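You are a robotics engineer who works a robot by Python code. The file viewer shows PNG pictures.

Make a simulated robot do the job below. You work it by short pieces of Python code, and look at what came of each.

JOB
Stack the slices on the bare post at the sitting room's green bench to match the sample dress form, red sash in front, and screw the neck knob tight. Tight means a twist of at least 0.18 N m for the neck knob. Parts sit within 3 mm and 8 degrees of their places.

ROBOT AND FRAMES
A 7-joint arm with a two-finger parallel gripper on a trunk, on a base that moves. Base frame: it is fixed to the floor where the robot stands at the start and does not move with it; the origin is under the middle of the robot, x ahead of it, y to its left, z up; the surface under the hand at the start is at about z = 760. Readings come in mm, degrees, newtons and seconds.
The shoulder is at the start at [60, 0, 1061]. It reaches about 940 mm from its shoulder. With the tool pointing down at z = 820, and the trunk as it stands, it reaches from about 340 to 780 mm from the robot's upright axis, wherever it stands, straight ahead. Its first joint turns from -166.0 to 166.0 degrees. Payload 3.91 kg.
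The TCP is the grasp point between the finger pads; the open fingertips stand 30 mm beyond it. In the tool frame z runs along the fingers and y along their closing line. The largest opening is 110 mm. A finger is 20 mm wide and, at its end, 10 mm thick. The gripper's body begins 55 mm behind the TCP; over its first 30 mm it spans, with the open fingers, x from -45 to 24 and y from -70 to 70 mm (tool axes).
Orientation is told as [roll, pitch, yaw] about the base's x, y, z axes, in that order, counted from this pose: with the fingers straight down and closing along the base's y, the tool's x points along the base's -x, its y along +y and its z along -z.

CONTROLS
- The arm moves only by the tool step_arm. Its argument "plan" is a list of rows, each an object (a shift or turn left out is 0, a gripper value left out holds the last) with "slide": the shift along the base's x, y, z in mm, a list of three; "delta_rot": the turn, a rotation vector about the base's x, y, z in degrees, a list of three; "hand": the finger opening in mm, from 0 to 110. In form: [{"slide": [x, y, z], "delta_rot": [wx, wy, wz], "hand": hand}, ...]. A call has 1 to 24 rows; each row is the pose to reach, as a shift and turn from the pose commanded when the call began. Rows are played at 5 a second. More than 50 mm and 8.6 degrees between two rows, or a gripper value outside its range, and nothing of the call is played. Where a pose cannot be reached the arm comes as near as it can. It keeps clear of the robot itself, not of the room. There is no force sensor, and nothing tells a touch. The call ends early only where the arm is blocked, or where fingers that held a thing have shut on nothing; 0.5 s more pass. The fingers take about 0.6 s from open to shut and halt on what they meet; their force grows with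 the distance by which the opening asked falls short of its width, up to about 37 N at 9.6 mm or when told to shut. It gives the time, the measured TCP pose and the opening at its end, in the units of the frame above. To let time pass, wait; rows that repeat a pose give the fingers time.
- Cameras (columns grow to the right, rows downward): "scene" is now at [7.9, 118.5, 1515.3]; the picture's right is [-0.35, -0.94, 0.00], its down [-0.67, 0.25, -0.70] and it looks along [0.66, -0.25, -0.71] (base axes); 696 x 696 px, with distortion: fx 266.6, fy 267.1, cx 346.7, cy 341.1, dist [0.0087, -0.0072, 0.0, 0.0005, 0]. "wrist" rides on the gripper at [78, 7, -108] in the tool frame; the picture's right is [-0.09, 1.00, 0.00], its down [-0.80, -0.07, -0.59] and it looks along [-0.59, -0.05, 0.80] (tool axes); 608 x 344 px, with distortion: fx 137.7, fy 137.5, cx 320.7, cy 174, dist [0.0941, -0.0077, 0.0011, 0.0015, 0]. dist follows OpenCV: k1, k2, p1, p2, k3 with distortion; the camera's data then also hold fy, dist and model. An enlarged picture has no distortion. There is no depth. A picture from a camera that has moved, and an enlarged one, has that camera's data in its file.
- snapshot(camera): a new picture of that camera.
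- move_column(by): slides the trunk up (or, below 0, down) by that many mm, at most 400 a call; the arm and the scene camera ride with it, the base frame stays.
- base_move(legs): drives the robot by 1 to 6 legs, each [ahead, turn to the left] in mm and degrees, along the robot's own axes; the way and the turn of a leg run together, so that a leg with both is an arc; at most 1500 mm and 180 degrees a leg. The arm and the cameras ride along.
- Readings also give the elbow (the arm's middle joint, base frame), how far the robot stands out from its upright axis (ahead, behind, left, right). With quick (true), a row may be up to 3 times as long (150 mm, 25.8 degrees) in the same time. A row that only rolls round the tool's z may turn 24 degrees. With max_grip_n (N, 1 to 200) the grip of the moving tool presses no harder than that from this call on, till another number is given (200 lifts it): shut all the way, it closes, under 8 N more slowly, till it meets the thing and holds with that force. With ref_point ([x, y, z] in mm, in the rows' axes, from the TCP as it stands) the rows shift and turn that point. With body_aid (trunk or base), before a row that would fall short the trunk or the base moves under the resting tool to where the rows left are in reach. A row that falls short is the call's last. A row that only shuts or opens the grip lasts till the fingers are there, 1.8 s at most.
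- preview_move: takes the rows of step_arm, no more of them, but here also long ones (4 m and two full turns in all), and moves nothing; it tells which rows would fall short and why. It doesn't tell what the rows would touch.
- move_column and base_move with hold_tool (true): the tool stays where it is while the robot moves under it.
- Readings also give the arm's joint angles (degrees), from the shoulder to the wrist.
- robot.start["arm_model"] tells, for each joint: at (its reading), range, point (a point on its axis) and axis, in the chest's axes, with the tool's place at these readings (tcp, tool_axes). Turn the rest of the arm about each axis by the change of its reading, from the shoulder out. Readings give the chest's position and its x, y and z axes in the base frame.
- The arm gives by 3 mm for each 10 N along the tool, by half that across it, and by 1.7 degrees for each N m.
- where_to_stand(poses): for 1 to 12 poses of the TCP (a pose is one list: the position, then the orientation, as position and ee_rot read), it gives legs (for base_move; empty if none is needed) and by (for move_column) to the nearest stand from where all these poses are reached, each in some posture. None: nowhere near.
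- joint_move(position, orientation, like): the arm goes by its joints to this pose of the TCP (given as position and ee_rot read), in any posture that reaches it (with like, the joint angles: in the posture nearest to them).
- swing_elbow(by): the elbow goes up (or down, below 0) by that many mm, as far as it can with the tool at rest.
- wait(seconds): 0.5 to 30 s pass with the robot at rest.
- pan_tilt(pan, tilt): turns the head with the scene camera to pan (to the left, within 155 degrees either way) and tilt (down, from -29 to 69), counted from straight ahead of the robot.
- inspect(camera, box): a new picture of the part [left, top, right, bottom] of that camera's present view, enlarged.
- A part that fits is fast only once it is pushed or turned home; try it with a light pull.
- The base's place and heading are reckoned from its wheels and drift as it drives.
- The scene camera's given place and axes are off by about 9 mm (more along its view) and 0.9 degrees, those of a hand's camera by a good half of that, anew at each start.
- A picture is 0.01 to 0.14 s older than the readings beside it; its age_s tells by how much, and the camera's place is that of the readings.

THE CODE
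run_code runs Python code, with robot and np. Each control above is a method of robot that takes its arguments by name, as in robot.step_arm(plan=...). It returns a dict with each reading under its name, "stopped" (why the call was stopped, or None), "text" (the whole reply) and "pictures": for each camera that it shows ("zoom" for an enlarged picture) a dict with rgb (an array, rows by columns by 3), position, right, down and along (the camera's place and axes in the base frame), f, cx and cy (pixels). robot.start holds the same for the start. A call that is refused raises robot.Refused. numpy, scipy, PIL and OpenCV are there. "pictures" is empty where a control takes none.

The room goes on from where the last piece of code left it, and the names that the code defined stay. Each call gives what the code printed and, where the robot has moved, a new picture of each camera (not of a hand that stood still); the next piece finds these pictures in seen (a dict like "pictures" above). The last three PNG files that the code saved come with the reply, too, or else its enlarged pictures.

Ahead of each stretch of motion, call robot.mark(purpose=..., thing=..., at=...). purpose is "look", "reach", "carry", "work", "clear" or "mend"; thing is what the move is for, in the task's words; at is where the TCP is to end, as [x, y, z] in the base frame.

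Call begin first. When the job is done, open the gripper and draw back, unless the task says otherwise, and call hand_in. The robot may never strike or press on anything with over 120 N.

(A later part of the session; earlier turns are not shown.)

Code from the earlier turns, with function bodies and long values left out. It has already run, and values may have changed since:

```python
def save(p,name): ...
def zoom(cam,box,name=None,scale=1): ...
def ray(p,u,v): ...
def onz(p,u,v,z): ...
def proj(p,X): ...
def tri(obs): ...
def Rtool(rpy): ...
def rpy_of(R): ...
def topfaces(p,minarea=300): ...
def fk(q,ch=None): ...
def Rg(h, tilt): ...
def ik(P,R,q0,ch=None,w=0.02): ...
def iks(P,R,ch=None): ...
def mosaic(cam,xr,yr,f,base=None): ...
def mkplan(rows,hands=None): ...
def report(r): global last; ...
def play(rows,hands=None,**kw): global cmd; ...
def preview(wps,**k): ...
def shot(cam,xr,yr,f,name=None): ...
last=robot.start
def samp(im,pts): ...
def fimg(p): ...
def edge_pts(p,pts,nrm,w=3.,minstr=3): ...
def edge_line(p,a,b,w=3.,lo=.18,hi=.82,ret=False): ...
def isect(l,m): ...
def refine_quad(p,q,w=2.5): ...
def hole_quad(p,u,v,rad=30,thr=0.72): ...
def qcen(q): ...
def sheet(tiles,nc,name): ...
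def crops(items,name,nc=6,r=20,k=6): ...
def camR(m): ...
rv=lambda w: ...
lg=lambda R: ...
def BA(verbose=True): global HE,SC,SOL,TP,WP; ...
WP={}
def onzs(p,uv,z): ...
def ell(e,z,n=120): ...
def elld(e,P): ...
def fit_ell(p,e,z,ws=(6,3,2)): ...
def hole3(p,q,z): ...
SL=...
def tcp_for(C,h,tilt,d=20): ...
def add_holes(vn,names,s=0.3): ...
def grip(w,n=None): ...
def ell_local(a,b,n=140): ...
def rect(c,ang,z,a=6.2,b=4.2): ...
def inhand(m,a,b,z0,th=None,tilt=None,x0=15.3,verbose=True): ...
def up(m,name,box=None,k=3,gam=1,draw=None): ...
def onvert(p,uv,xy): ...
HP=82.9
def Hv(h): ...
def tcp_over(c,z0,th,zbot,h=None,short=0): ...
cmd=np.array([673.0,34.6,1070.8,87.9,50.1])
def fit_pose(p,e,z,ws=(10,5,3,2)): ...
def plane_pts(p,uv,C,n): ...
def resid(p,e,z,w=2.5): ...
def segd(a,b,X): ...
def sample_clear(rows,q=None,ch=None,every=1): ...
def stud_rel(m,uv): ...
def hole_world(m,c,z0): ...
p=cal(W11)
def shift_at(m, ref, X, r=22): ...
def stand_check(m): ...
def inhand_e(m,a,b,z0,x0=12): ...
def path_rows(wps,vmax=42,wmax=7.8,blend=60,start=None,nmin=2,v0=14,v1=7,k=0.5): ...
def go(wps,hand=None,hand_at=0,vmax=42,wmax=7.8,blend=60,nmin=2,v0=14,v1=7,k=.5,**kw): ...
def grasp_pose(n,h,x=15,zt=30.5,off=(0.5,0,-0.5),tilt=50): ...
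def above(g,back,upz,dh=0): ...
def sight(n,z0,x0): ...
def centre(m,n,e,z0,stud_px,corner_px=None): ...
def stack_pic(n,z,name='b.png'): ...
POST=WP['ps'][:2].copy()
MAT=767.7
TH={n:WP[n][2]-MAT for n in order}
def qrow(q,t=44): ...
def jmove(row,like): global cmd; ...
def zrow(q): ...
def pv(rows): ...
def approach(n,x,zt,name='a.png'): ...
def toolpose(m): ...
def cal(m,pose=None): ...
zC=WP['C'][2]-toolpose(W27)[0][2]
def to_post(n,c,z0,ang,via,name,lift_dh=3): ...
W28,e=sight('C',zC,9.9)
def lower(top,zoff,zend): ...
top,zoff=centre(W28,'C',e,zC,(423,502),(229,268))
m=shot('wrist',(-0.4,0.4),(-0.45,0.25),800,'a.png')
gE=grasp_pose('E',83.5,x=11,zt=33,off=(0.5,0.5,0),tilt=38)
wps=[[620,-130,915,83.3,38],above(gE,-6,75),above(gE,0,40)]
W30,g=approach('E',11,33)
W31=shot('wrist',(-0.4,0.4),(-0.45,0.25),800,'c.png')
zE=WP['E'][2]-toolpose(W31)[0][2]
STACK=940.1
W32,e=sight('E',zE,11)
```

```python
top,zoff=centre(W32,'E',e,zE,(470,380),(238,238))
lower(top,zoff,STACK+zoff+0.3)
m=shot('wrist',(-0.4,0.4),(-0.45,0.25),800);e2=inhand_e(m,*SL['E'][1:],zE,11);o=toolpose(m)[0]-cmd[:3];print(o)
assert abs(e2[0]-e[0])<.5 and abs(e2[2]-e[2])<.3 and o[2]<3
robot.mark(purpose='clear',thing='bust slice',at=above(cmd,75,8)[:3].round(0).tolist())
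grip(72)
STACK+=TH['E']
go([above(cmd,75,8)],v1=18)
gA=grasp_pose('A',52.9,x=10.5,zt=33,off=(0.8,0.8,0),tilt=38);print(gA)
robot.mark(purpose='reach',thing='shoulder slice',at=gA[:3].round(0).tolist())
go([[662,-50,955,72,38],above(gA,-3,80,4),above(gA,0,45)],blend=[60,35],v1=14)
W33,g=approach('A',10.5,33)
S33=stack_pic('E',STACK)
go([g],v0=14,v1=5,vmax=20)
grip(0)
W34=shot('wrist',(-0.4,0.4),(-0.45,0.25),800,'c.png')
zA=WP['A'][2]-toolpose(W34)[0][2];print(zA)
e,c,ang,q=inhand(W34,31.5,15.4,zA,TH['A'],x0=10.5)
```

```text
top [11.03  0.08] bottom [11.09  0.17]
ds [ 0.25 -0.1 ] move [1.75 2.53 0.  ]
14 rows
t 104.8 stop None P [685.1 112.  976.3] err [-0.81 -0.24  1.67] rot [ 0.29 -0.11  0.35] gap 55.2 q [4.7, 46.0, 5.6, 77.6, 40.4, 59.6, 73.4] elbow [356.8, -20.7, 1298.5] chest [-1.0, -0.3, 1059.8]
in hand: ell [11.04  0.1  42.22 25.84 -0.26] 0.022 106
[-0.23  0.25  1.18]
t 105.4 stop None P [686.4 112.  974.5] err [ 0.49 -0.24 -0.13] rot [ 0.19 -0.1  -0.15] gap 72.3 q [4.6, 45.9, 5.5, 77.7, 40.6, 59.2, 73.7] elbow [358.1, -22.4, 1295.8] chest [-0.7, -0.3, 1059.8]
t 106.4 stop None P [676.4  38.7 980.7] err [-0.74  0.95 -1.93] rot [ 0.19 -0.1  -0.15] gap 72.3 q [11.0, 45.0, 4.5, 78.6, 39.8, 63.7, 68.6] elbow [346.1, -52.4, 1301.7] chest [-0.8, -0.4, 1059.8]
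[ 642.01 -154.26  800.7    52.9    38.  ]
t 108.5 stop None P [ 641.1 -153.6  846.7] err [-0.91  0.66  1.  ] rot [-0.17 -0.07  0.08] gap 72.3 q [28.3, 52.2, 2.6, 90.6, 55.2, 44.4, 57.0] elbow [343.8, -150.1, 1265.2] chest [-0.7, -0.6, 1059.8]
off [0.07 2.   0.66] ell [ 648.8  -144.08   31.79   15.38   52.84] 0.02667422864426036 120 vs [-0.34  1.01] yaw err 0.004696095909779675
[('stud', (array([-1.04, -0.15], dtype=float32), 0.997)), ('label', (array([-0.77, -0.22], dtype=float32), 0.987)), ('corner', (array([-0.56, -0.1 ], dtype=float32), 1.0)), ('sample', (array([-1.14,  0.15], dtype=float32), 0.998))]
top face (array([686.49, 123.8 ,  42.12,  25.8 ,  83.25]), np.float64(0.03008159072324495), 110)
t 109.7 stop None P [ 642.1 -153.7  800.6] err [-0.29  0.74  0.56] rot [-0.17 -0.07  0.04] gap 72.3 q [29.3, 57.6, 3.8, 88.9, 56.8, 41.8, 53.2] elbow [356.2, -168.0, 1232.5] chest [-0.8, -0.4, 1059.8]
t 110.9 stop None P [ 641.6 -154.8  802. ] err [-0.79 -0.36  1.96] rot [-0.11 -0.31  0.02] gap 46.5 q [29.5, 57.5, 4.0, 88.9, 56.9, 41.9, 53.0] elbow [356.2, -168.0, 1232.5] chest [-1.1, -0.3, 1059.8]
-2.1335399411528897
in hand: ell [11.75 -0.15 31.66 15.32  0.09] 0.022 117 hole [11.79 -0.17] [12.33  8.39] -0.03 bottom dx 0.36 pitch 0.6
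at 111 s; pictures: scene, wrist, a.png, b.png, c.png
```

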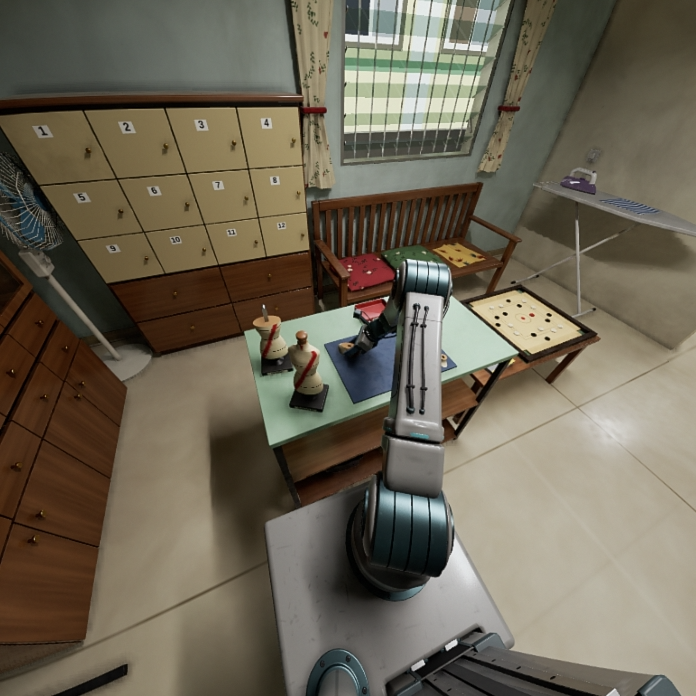

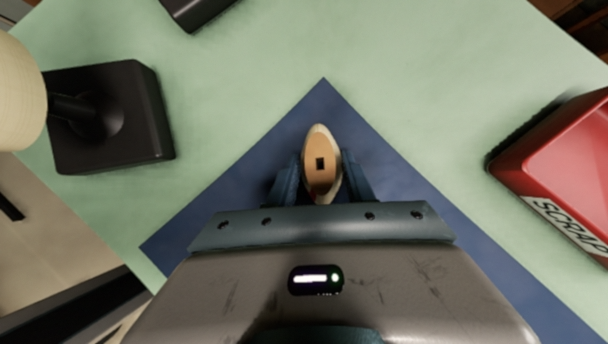

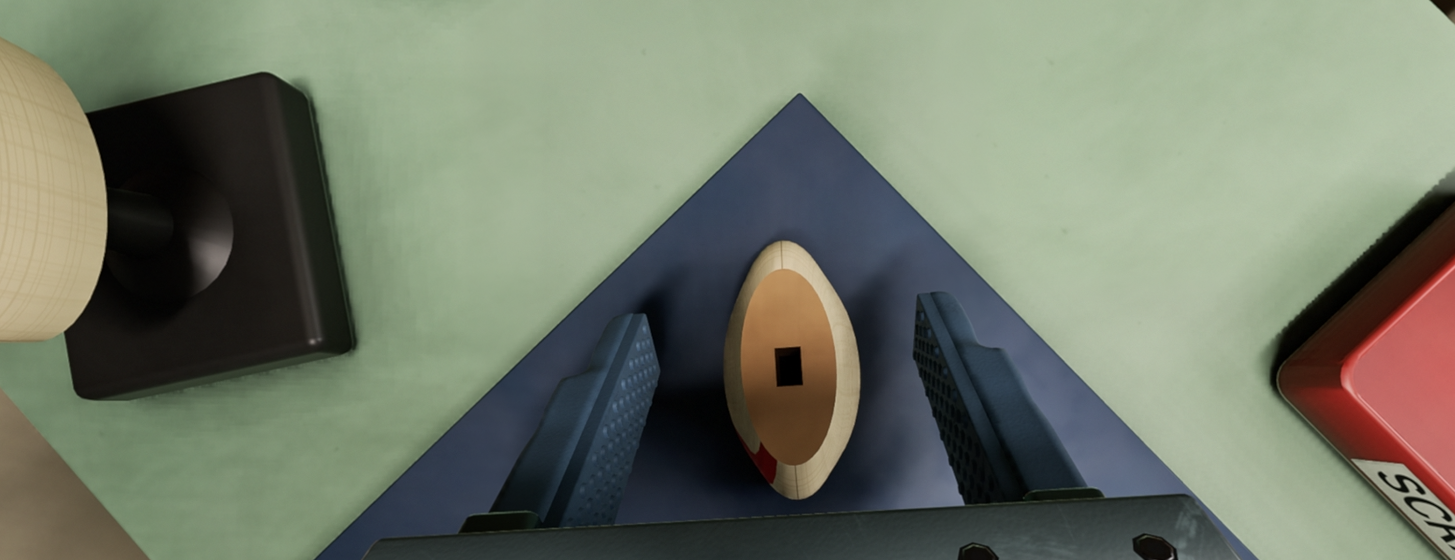

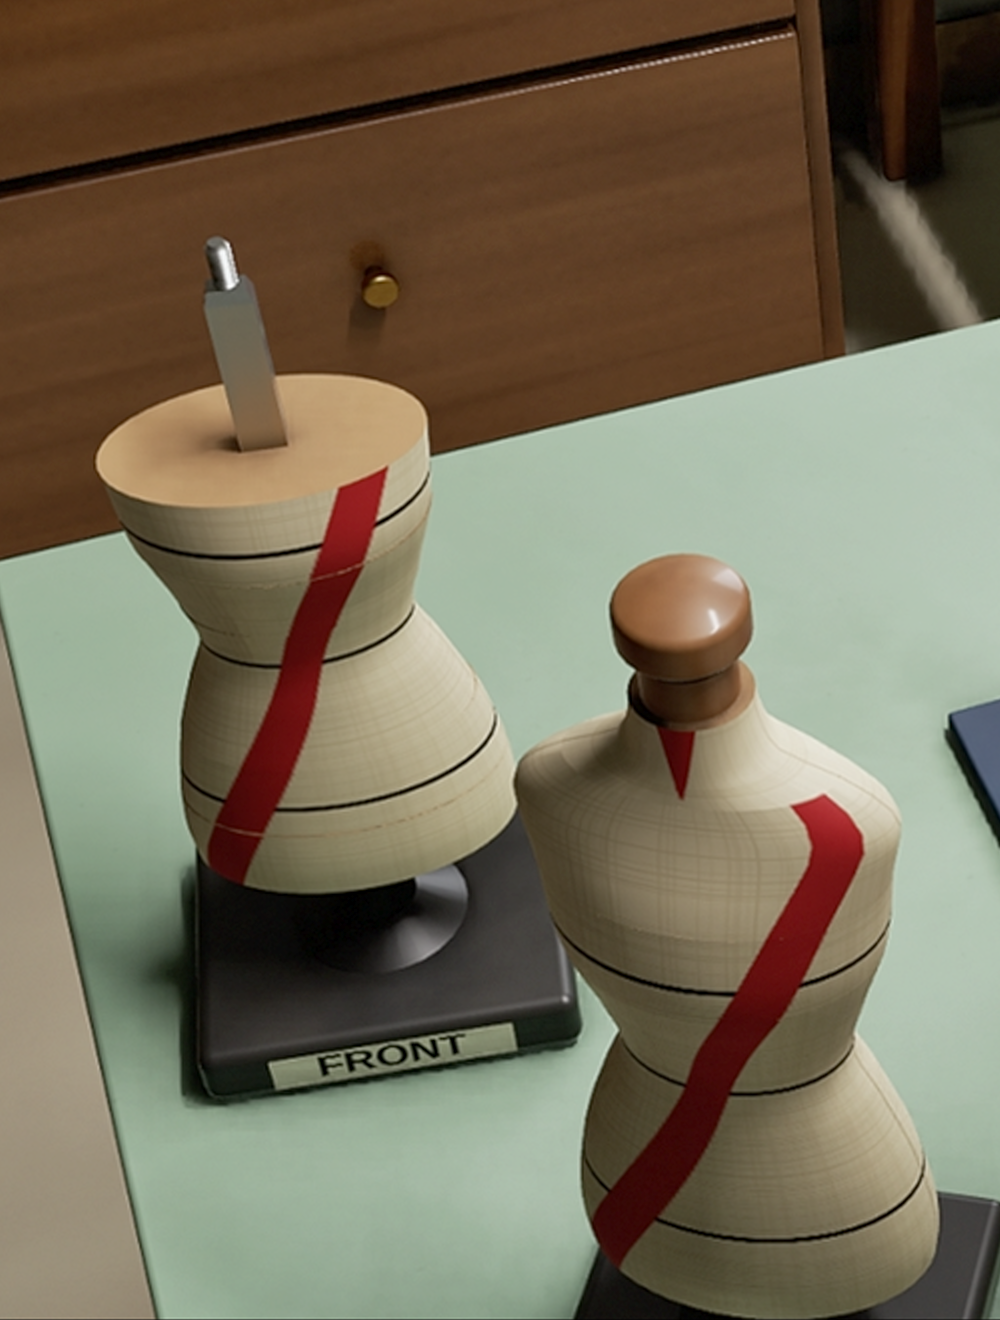

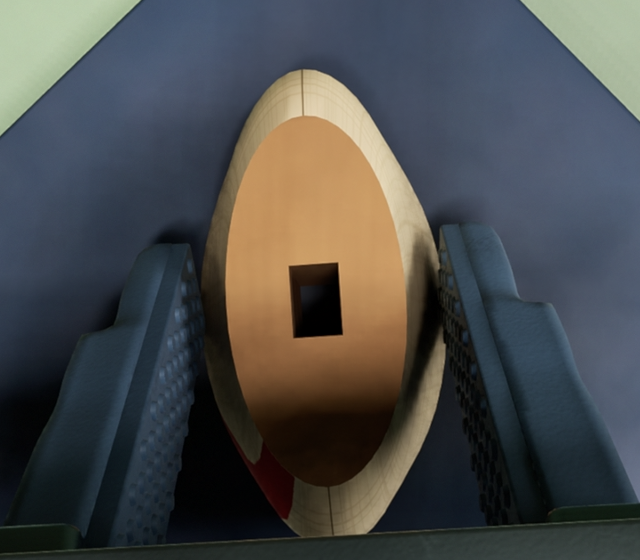

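```python
OFFP=np.array([0.0,0.4,0.3]);STACK=966.1
to_post('A',e[:2],zA,e[4],[[660,-50,980,70,38]],'shoulder slice',lift_dh=4)
W35,e=sight('A',zA,11.7)
```

```text
14 every row is in reach
t 114.2 stop None P [ 684.6  112.2 1071. ] err [0.32 3.34 0.1 ] rot [-0.04 -0.31  0.05] gap 46.5 q [4.0, 39.6, 4.6, 72.6, 38.0, 67.8, 81.6] elbow [329.3, -15.2, 1334.7] chest [-0.7, -0.4, 1059.8]
in hand: ell [11.8  -0.   31.63 15.29 -0.06] 0.023 116 hole [11.77 -0.01] [12.43  8.5 ] 0.14 bottom dx 0.13 pitch 0.2
off [1.33 2.97 0.44]
hole bottom [ 687.25  123.51 1037.26] stud px in c.png [388.58 473.97]
at 114 s; pictures: scene, wrist, a.png, c.png, b.png
```

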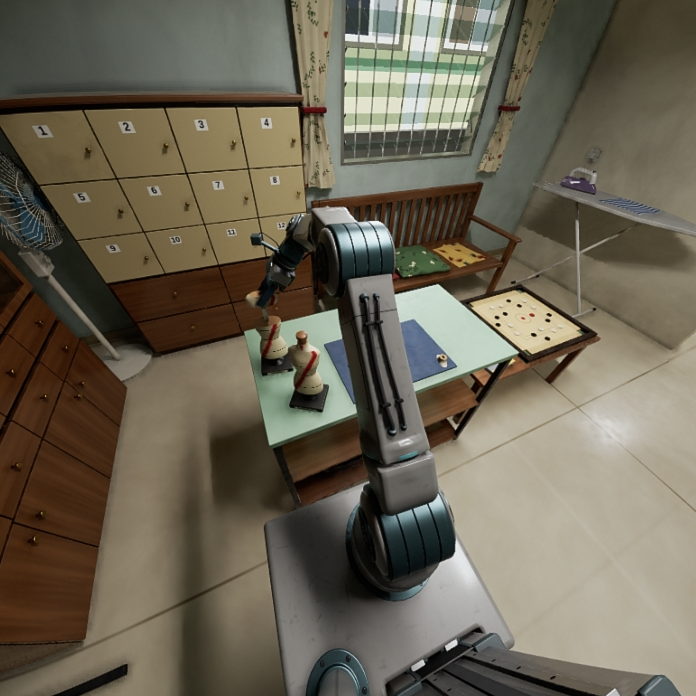

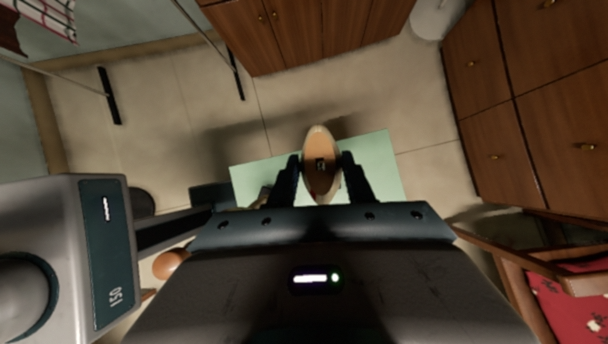

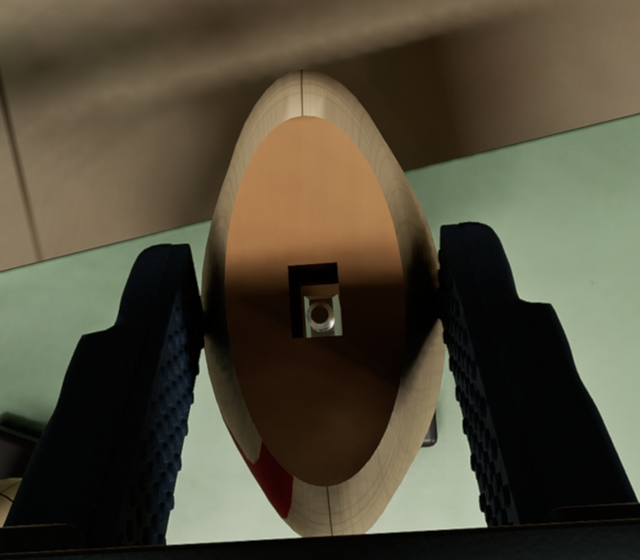

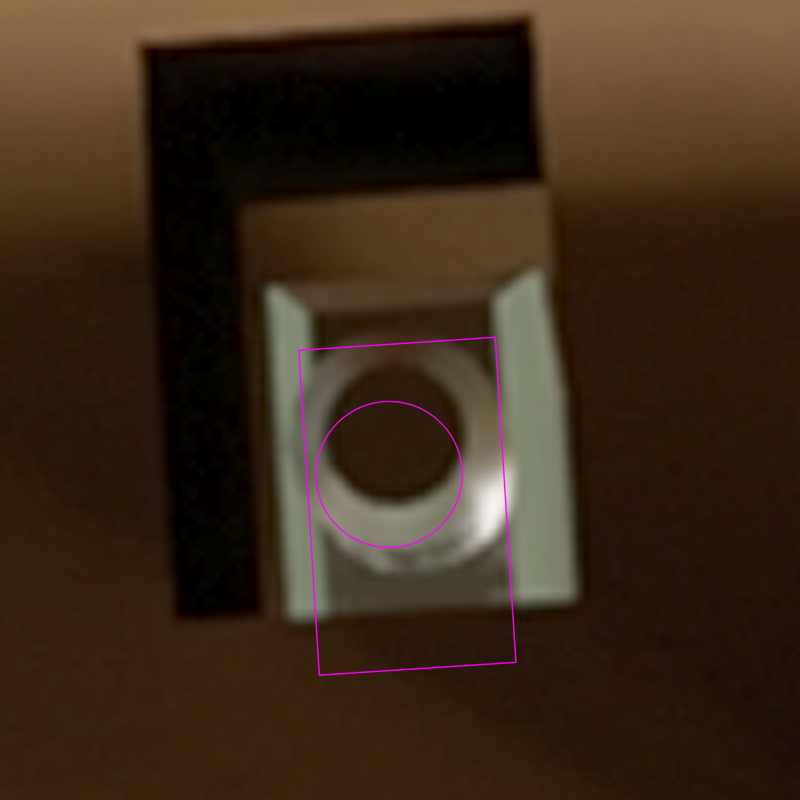

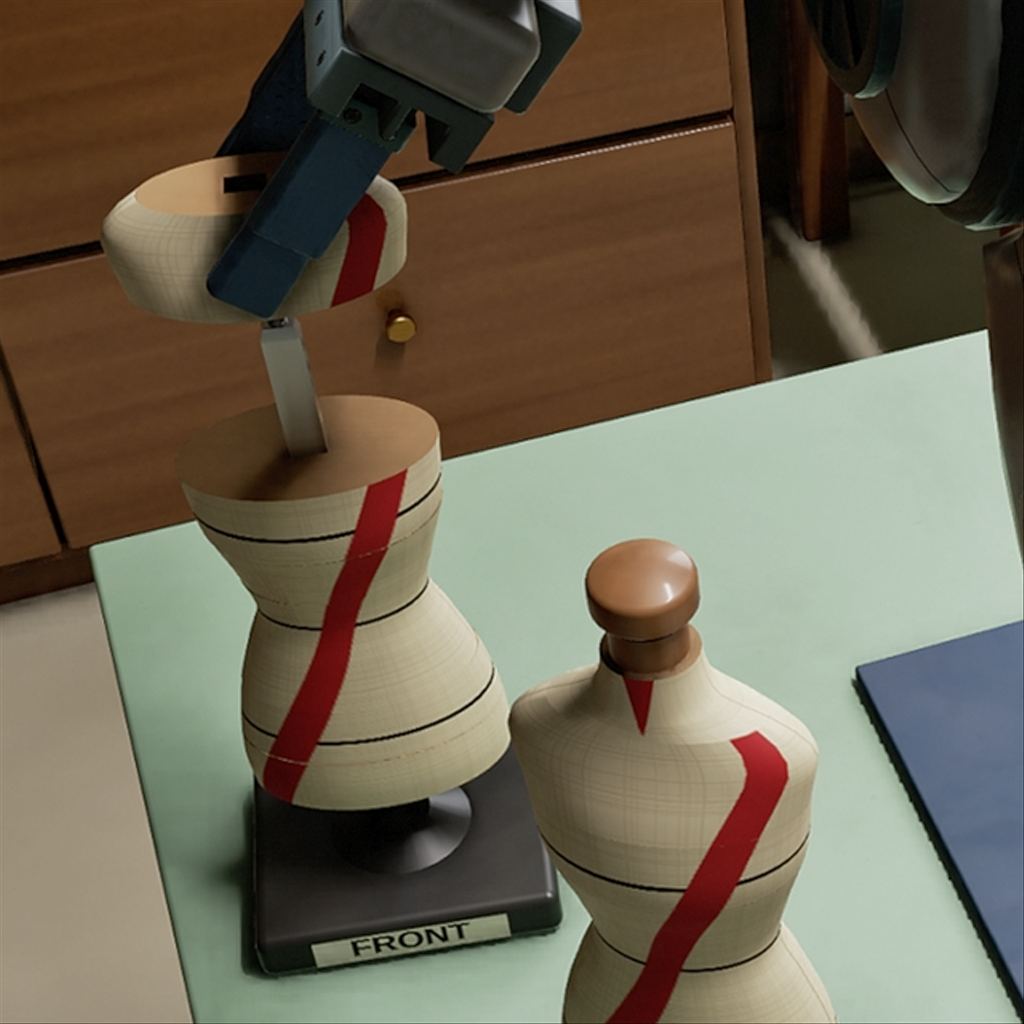

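```python
top,zoff=centre(W35,'A',e,zA,(395,433),(241,205))
lower(top,zoff,STACK+zoff+0.3)
m=shot('wrist',(-0.4,0.4),(-0.45,0.25),800);e2=inhand_e(m,*SL['A'][1:],zA,11.8);o=toolpose(m)[0]-cmd[:3];print(o)
assert abs(e2[0]-e[0])<.6 and abs(e2[2]-e[2])<.3 and o[2]<3
robot.mark(purpose='clear',thing='shoulder slice',at=above(cmd,75,8)[:3].round(0).tolist())
grip(66)
STACK+=TH['A']
gH=grasp_pose('H',169.6,x=6,zt=34.7,off=(-0.3,1,0),tilt=20);print(gH)
wps=[[625,-130,965,105,32],above(gH,0,85,-6),above(gH,0,45)]
tx=pv(path_rows([above(cmd,75,8)]+wps+[gH]));print(tx);sample_clear(path_rows([above(cmd,75,8)]+wps+[gH]),every=4);assert tx.startswith('every')
go([above(cmd,75,8)],v1=18)
robot.mark(purpose='reach',thing='neck slice',at=gH[:3].round(0).tolist())
go(wps,blend=[60,35],v1=14,hand=50,hand_at=4)
W36=shot('wrist',(-0.4,0.4),(-0.45,0.25),800);up(W36,'a.png',k=2)
S36=stack_pic('A',STACK)
p=cal(W36);print(toolpose(W36)[0]-cmd[:3]);eH=fit_ell(p,[*WP['H'][:2],14,13,169.6],WP['H'][2],ws=(10,5,3,2));print(eH)
print(hole3(p,refine_quad(W36,proj(p,rect(eH[0][:2],169.6,WP['H'][2])),3),WP['H'][2]))
```

```text
top [11.8 -0. ] bottom [11.89  0.  ]
ds [0.38 1.07] move [-0.72  0.62  0.  ]
11 rows
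t 116.5 stop None P [ 684.9  108.2 1012.9] err [ 1.34 -1.28 12.86] rot [ 0.49 -0.93 -0.09] gap 37.8 q [5.0, 42.9, 5.6, 77.3, 40.1, 61.4, 75.6] elbow [344.7, -20.0, 1312.9] chest [-2.5, -0.4, 1060.8]
in hand: ell [11.68  1.06 32.25 15.6  -0.74] 0.1 43
[ 1.48  0.11 11.33]
Traceback (most recent call last):
  File "code55", line 5, in <module>
    assert abs(e2[0]-e[0])<.6 and abs(e2[2]-e[2])<.3 and o[2]<3
           ^^^^^^^^^^^^^^^^^^^^^^^^^^^^^^^^^^^^^^^^^^^^^^^^^^^^
AssertionError
at 116 s; pictures: scene, wrist, 518_zoom.png, 519_zoom.png, 520_zoom.png
```

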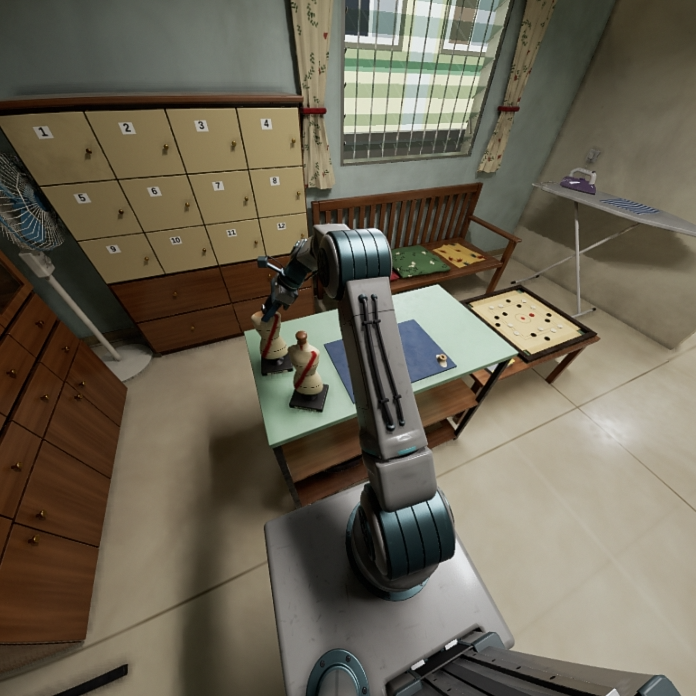

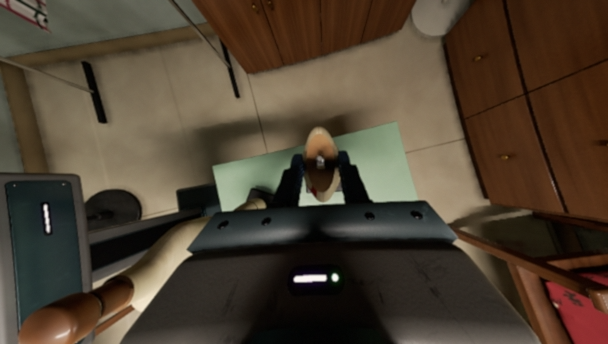

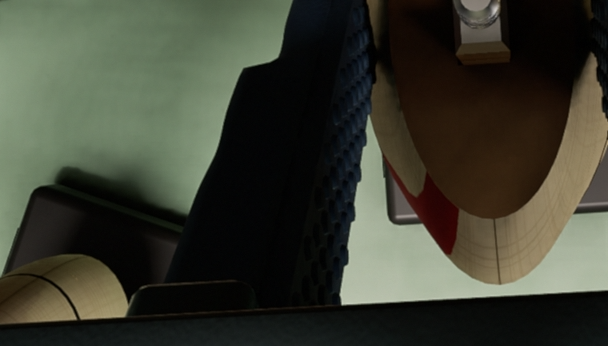

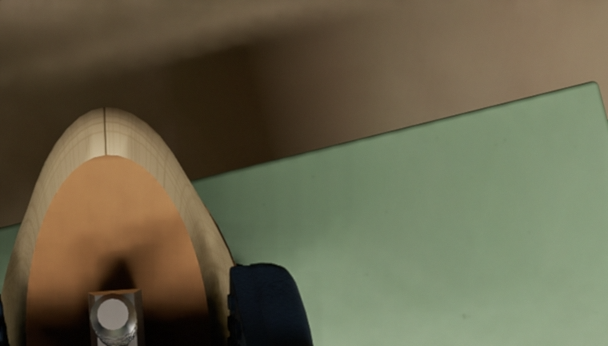

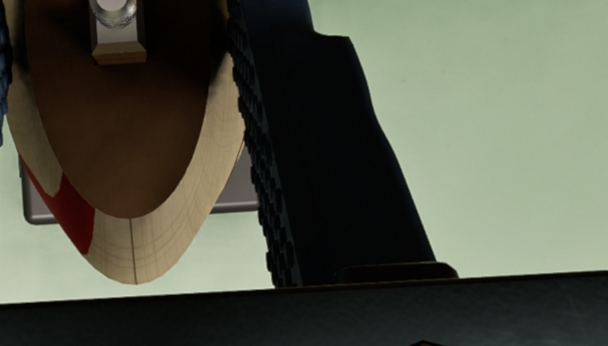

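```python
robot.mark(purpose='clear',thing='shoulder slice',at=above(cmd,75,25)[:3].round(0).tolist())
play(np.array([above(cmd,0,6),above(cmd,0,12)]))
STACK+=TH['A']
S36=stack_pic('A',STACK)
m=shot('wrist',(-0.4,0.4),(-0.45,0.25),800,'a.png');print(toolpose(m)[0]-cmd[:3])
print(fit_ell(cal(m),[*POST,31.6,15.3,HP],STACK,ws=(10,5,3,2)))
```

```text
t 117.0 stop None P [ 684.2  109.6 1012.7] err [0.64 0.12 0.66] rot [-0.03 -0.23  0.21] gap 37.9 q [4.7, 42.8, 5.3, 76.8, 39.4, 62.1, 76.4] elbow [342.9, -20.6, 1313.0] chest [0.1, -0.2, 1059.9]
[('stud', (array([-1.14, -1.41], dtype=float32), 0.867)), ('label', (array([-0.61, -0.81], dtype=float32), 0.964)), ('corner', (array([-0.37, -0.55], dtype=float32), 0.999)), ('sample', (array([-0.27, -0.89], dtype=float32), 0.978))]
top face (array([687.22, 122.82,  31.98,  15.52,  84.9 ]), np.float64(0.10914817766010065), 53)
[1.12 0.17 1.22]
(array([686.63, 123.21,  31.81,  15.36,  82.98]), np.float64(0.019987188531035722), 108)
at 117 s; pictures: scene, wrist, b.png, a.png
```

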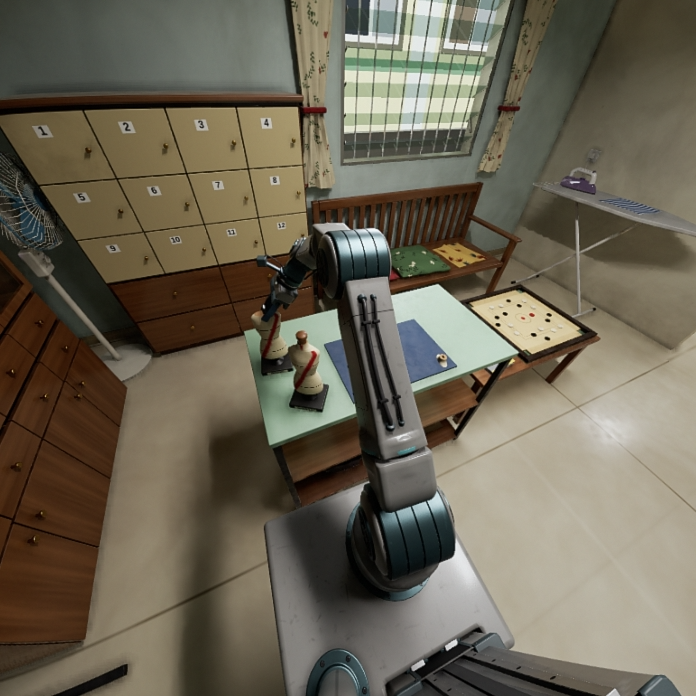

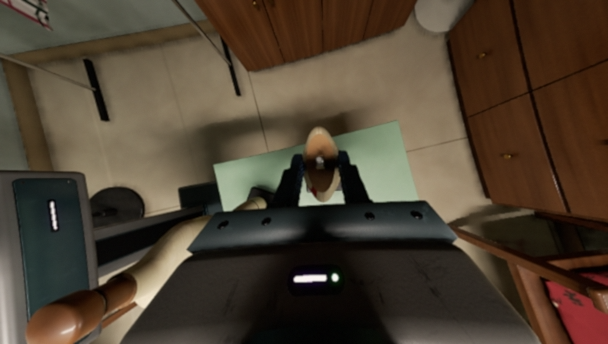

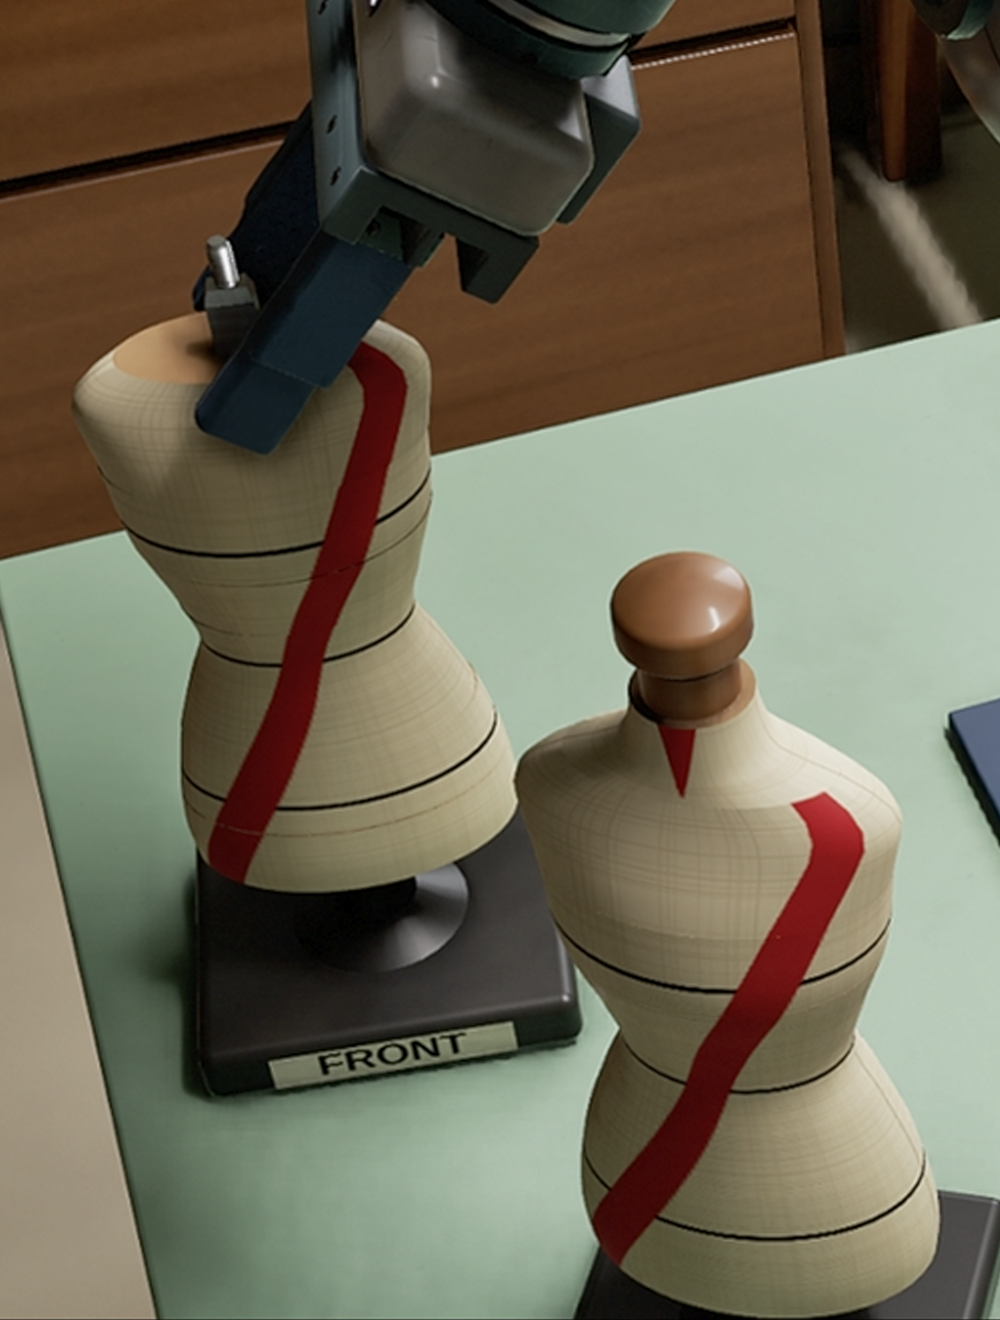

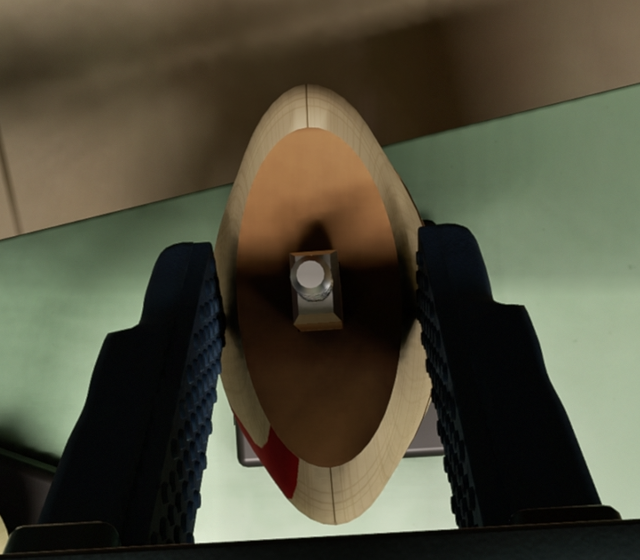

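```python
grip(62)
gH=grasp_pose('H',169.6,x=6,zt=34.7,off=(-0.3,1,0),tilt=20);print(gH)
wps=[[625,-130,975,105,32],above(gH,0,85,-6),above(gH,0,45)]
tx=pv(path_rows([above(cmd,75,8)]+wps+[gH]));print(tx);sample_clear(path_rows([above(cmd,75,8)]+wps+[gH]),every=4);assert tx.startswith('every')
go([above(cmd,75,8)],v1=18)
robot.mark(purpose='reach',thing='neck slice',at=gH[:3].round(0).tolist())
go(wps,blend=[60,35],v1=14,hand=50,hand_at=4)
W36=shot('wrist',(-0.4,0.4),(-0.45,0.25),800);up(W36,'a.png',k=2)
S36=stack_pic('A',STACK)
p=cal(W36);print(toolpose(W36)[0]-cmd[:3]);eH=fit_ell(p,[*WP['H'][:2],14,13,169.6],WP['H'][2],ws=(10,5,3,2));print(eH)
print(hole3(p,refine_quad(W36,proj(p,rect(eH[0][:2],169.6,WP['H'][2])),3),WP['H'][2]))
```

```text
t 117.7 stop None P [ 684.   110.2 1011.3] err [ 0.44  0.72 -0.74] rot [ 0.07 -0.25  0.11] gap 61.8 q [4.6, 42.9, 5.3, 76.9, 39.4, 62.1, 76.4] elbow [342.9, -20.6, 1313.0] chest [0.4, -0.1, 1060.3]
[ 499.11 -458.95  802.4   169.6    20.  ]
every row is in reach
[ 681.   89. 1014.   83.   38.] 0.0 [ 6. 42.  4. 77. 40. 64. 75.] [307. 199. 138.]
[643. -68. 992.  97.  34.] 0.0 [18. 46.  2. 73. 31. 78. 56.] [310. 258. 135.]
[ 590. -222.  951.  121.   29.] 0.0 [26. 53. -3. 64. 16. 88. 26.] [305. 307. 238.]
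[ 532. -374.  910.  148.   23.] 0.0 [36. 61. -4. 55.  1. 88. -7.] [317. 352. 379.]
[ 499. -459.  826.  170.   20.] 0.0 [ 41.  70.  -4.  50.  -7.  78. -30.] [318. 365. 460.]
[ 499. -459.  802.  170.   20.] 0.0 [ 41.  72.  -4.  49.  -7.  76. -30.] [313. 360. 461.]
t 118.9 stop None P [ 675.2   36.8 1021.4] err [0.9  1.75 1.36] rot [ 0.07 -0.25  0.11] gap 61.8 q [11.0, 41.8, 4.2, 77.2, 38.8, 67.0, 71.5] elbow [336.1, -49.6, 1318.1] chest [0.4, -0.1, 1060.3]
t 122.5 stop None P [ 498.  -457.7  845.5] err [-1.11  1.25 -1.9 ] rot [ 0.28 -0.05  0.2 ] gap 49.9 q [42.3, 67.6, -1.3, 50.6, -9.5, 79.0, -29.6] elbow [331.3, -249.5, 1172.0] chest [0.4, -0.1, 1060.3]
[('stud', (array([-0.4 , -0.46], dtype=float32), 0.982)), ('label', (array([-0.35, -0.27], dtype=float32), 0.977)), ('corner', (array([-0.26, -0.25], dtype=float32), 0.999)), ('sample', (array([-0.32,  0.02], dtype=float32), 0.996))]
top face (array([685.41, 123.04,  31.71,  15.38,  83.06]), np.float64(0.041807427762587626), 95)
[-0.66  1.61 -1.61]
(array([ 492.82, -456.71,   14.02,   13.13,  169.1 ]), np.float64(0.02069645881667534), 117)
(array([ 492.85, -456.7 ]), array([12.36,  8.4 ]), np.float64(-10.12836389717421))
at 122 s; pictures: scene, wrist, a.png, b.png
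```

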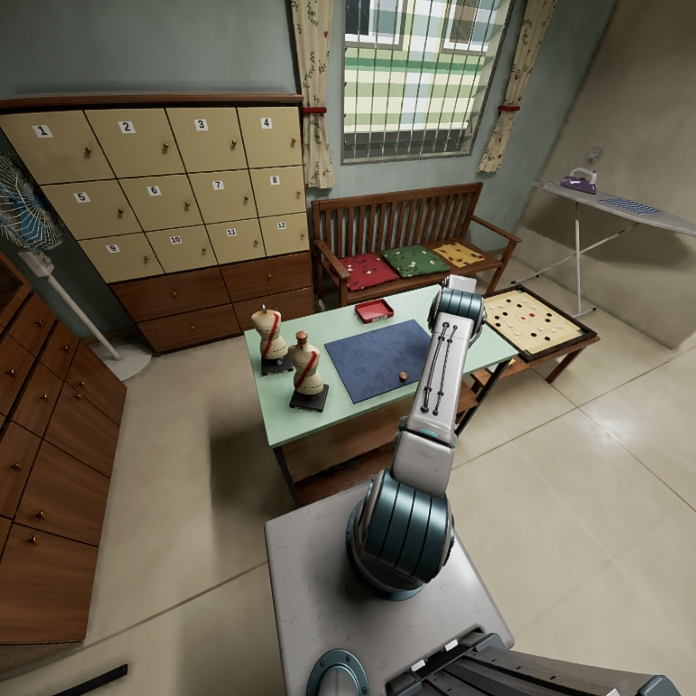

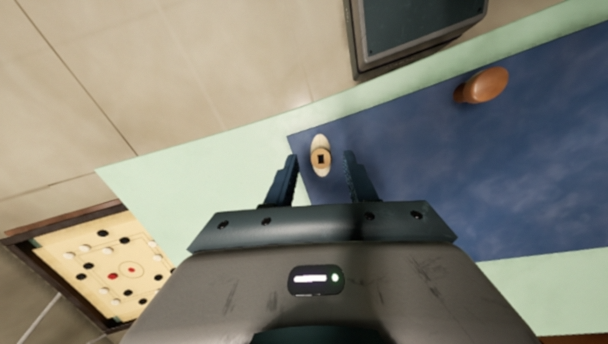

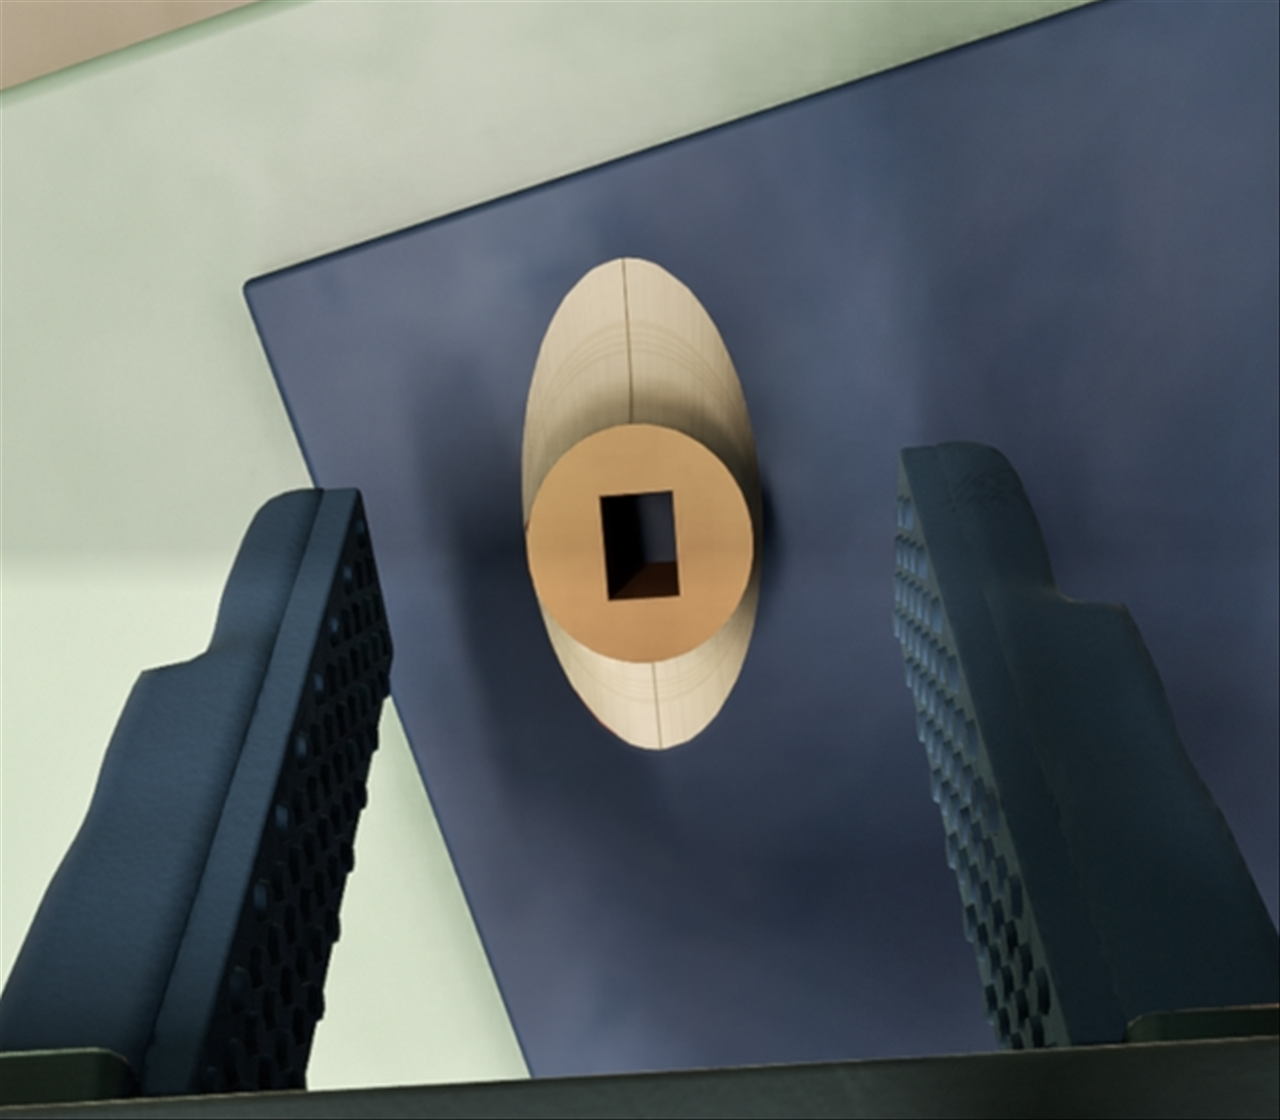

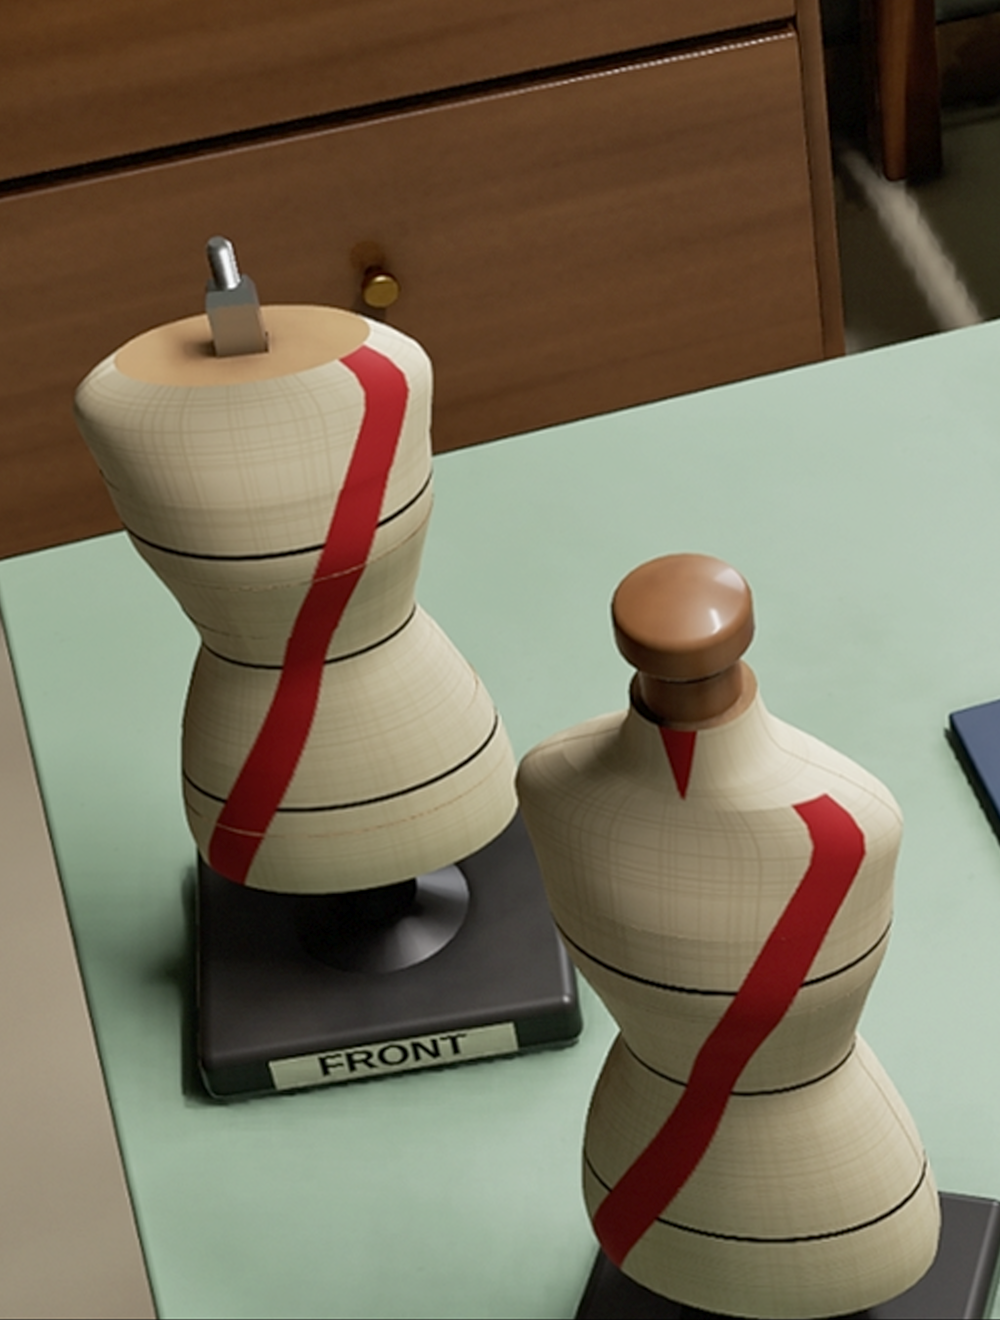

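```python
off=toolpose(W36)[0]-cmd[:3]
g=np.r_[np.r_[492.83,-456.7,MAT+34.2]-Hv(169.8)*5-off,169.6,20]
go([g],v0=14,v1=5,vmax=20)
grip(0)
W37=shot('wrist',(-0.4,0.4),(-0.45,0.25),800,'c.png')
zH=WP['H'][2]-toolpose(W37)[0][2];print(zH)
e,c,ang,q=inhand(W37,14,13.1,zH,x0=5)
assert 25<last['finger_gap']<32 and abs(ang)<3
OFFP=np.array([0.3,0.6,0.3]);STACK=997.8
to_post('H',e[:2],zH,ang,[[640,-130,935,112,20]],'neck slice',lift_dh=-5)
W38,e=sight('H',zH,5)
```

```text
t 123.7 stop None P [ 497.  -456.8  804.7] err [-1.42  2.4   1.19] rot [ 0.09 -0.02  0.07] gap 49.9 q [42.4, 71.7, -1.4, 49.4, -9.4, 76.2, -29.1] elbow [334.9, -253.3, 1143.8] chest [0.3, -0.3, 1060.3]
t 124.4 stop None P [ 496.9 -456.9  804.2] err [-1.52  2.3   0.69] rot [ 0.18 -0.03  0.03] gap 27.7 q [42.4, 71.7, -1.4, 49.4, -9.4, 76.2, -29.1] elbow [334.9, -253.3, 1143.8] chest [0.4, -0.3, 1060.3]
-13.96342907431847
in hand: ell [ 4.72  0.25 14.09 13.15  1.07] 0.019 116 hole [4.7  0.26] [12.5   8.47] 0.15 
22 every row is in reach
t 129.2 stop None P [ 687.   125.1 1073.1] err [0.93 2.9  0.65] rot [-0.13 -0.27  0.14] gap 27.7 q [-7.0, 39.9, -3.4, 66.5, 22.9, 70.7, 94.5] elbow [331.5, 30.4, 1324.9] chest [0.9, -0.1, 1060.3]
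in hand: ell [ 4.66  0.28 14.05 13.06  1.45] 0.02 104 hole [4.7  0.23] [12.66  8.6 ] -0.02 no bottom edge
off [0.27 2.64 0.5 ]
hole bottom [ 686.78  129.41 1037.32] stud px in c.png [421.13 457.99]
at 129 s; pictures: scene, wrist, a.png, c.png, b.png
```

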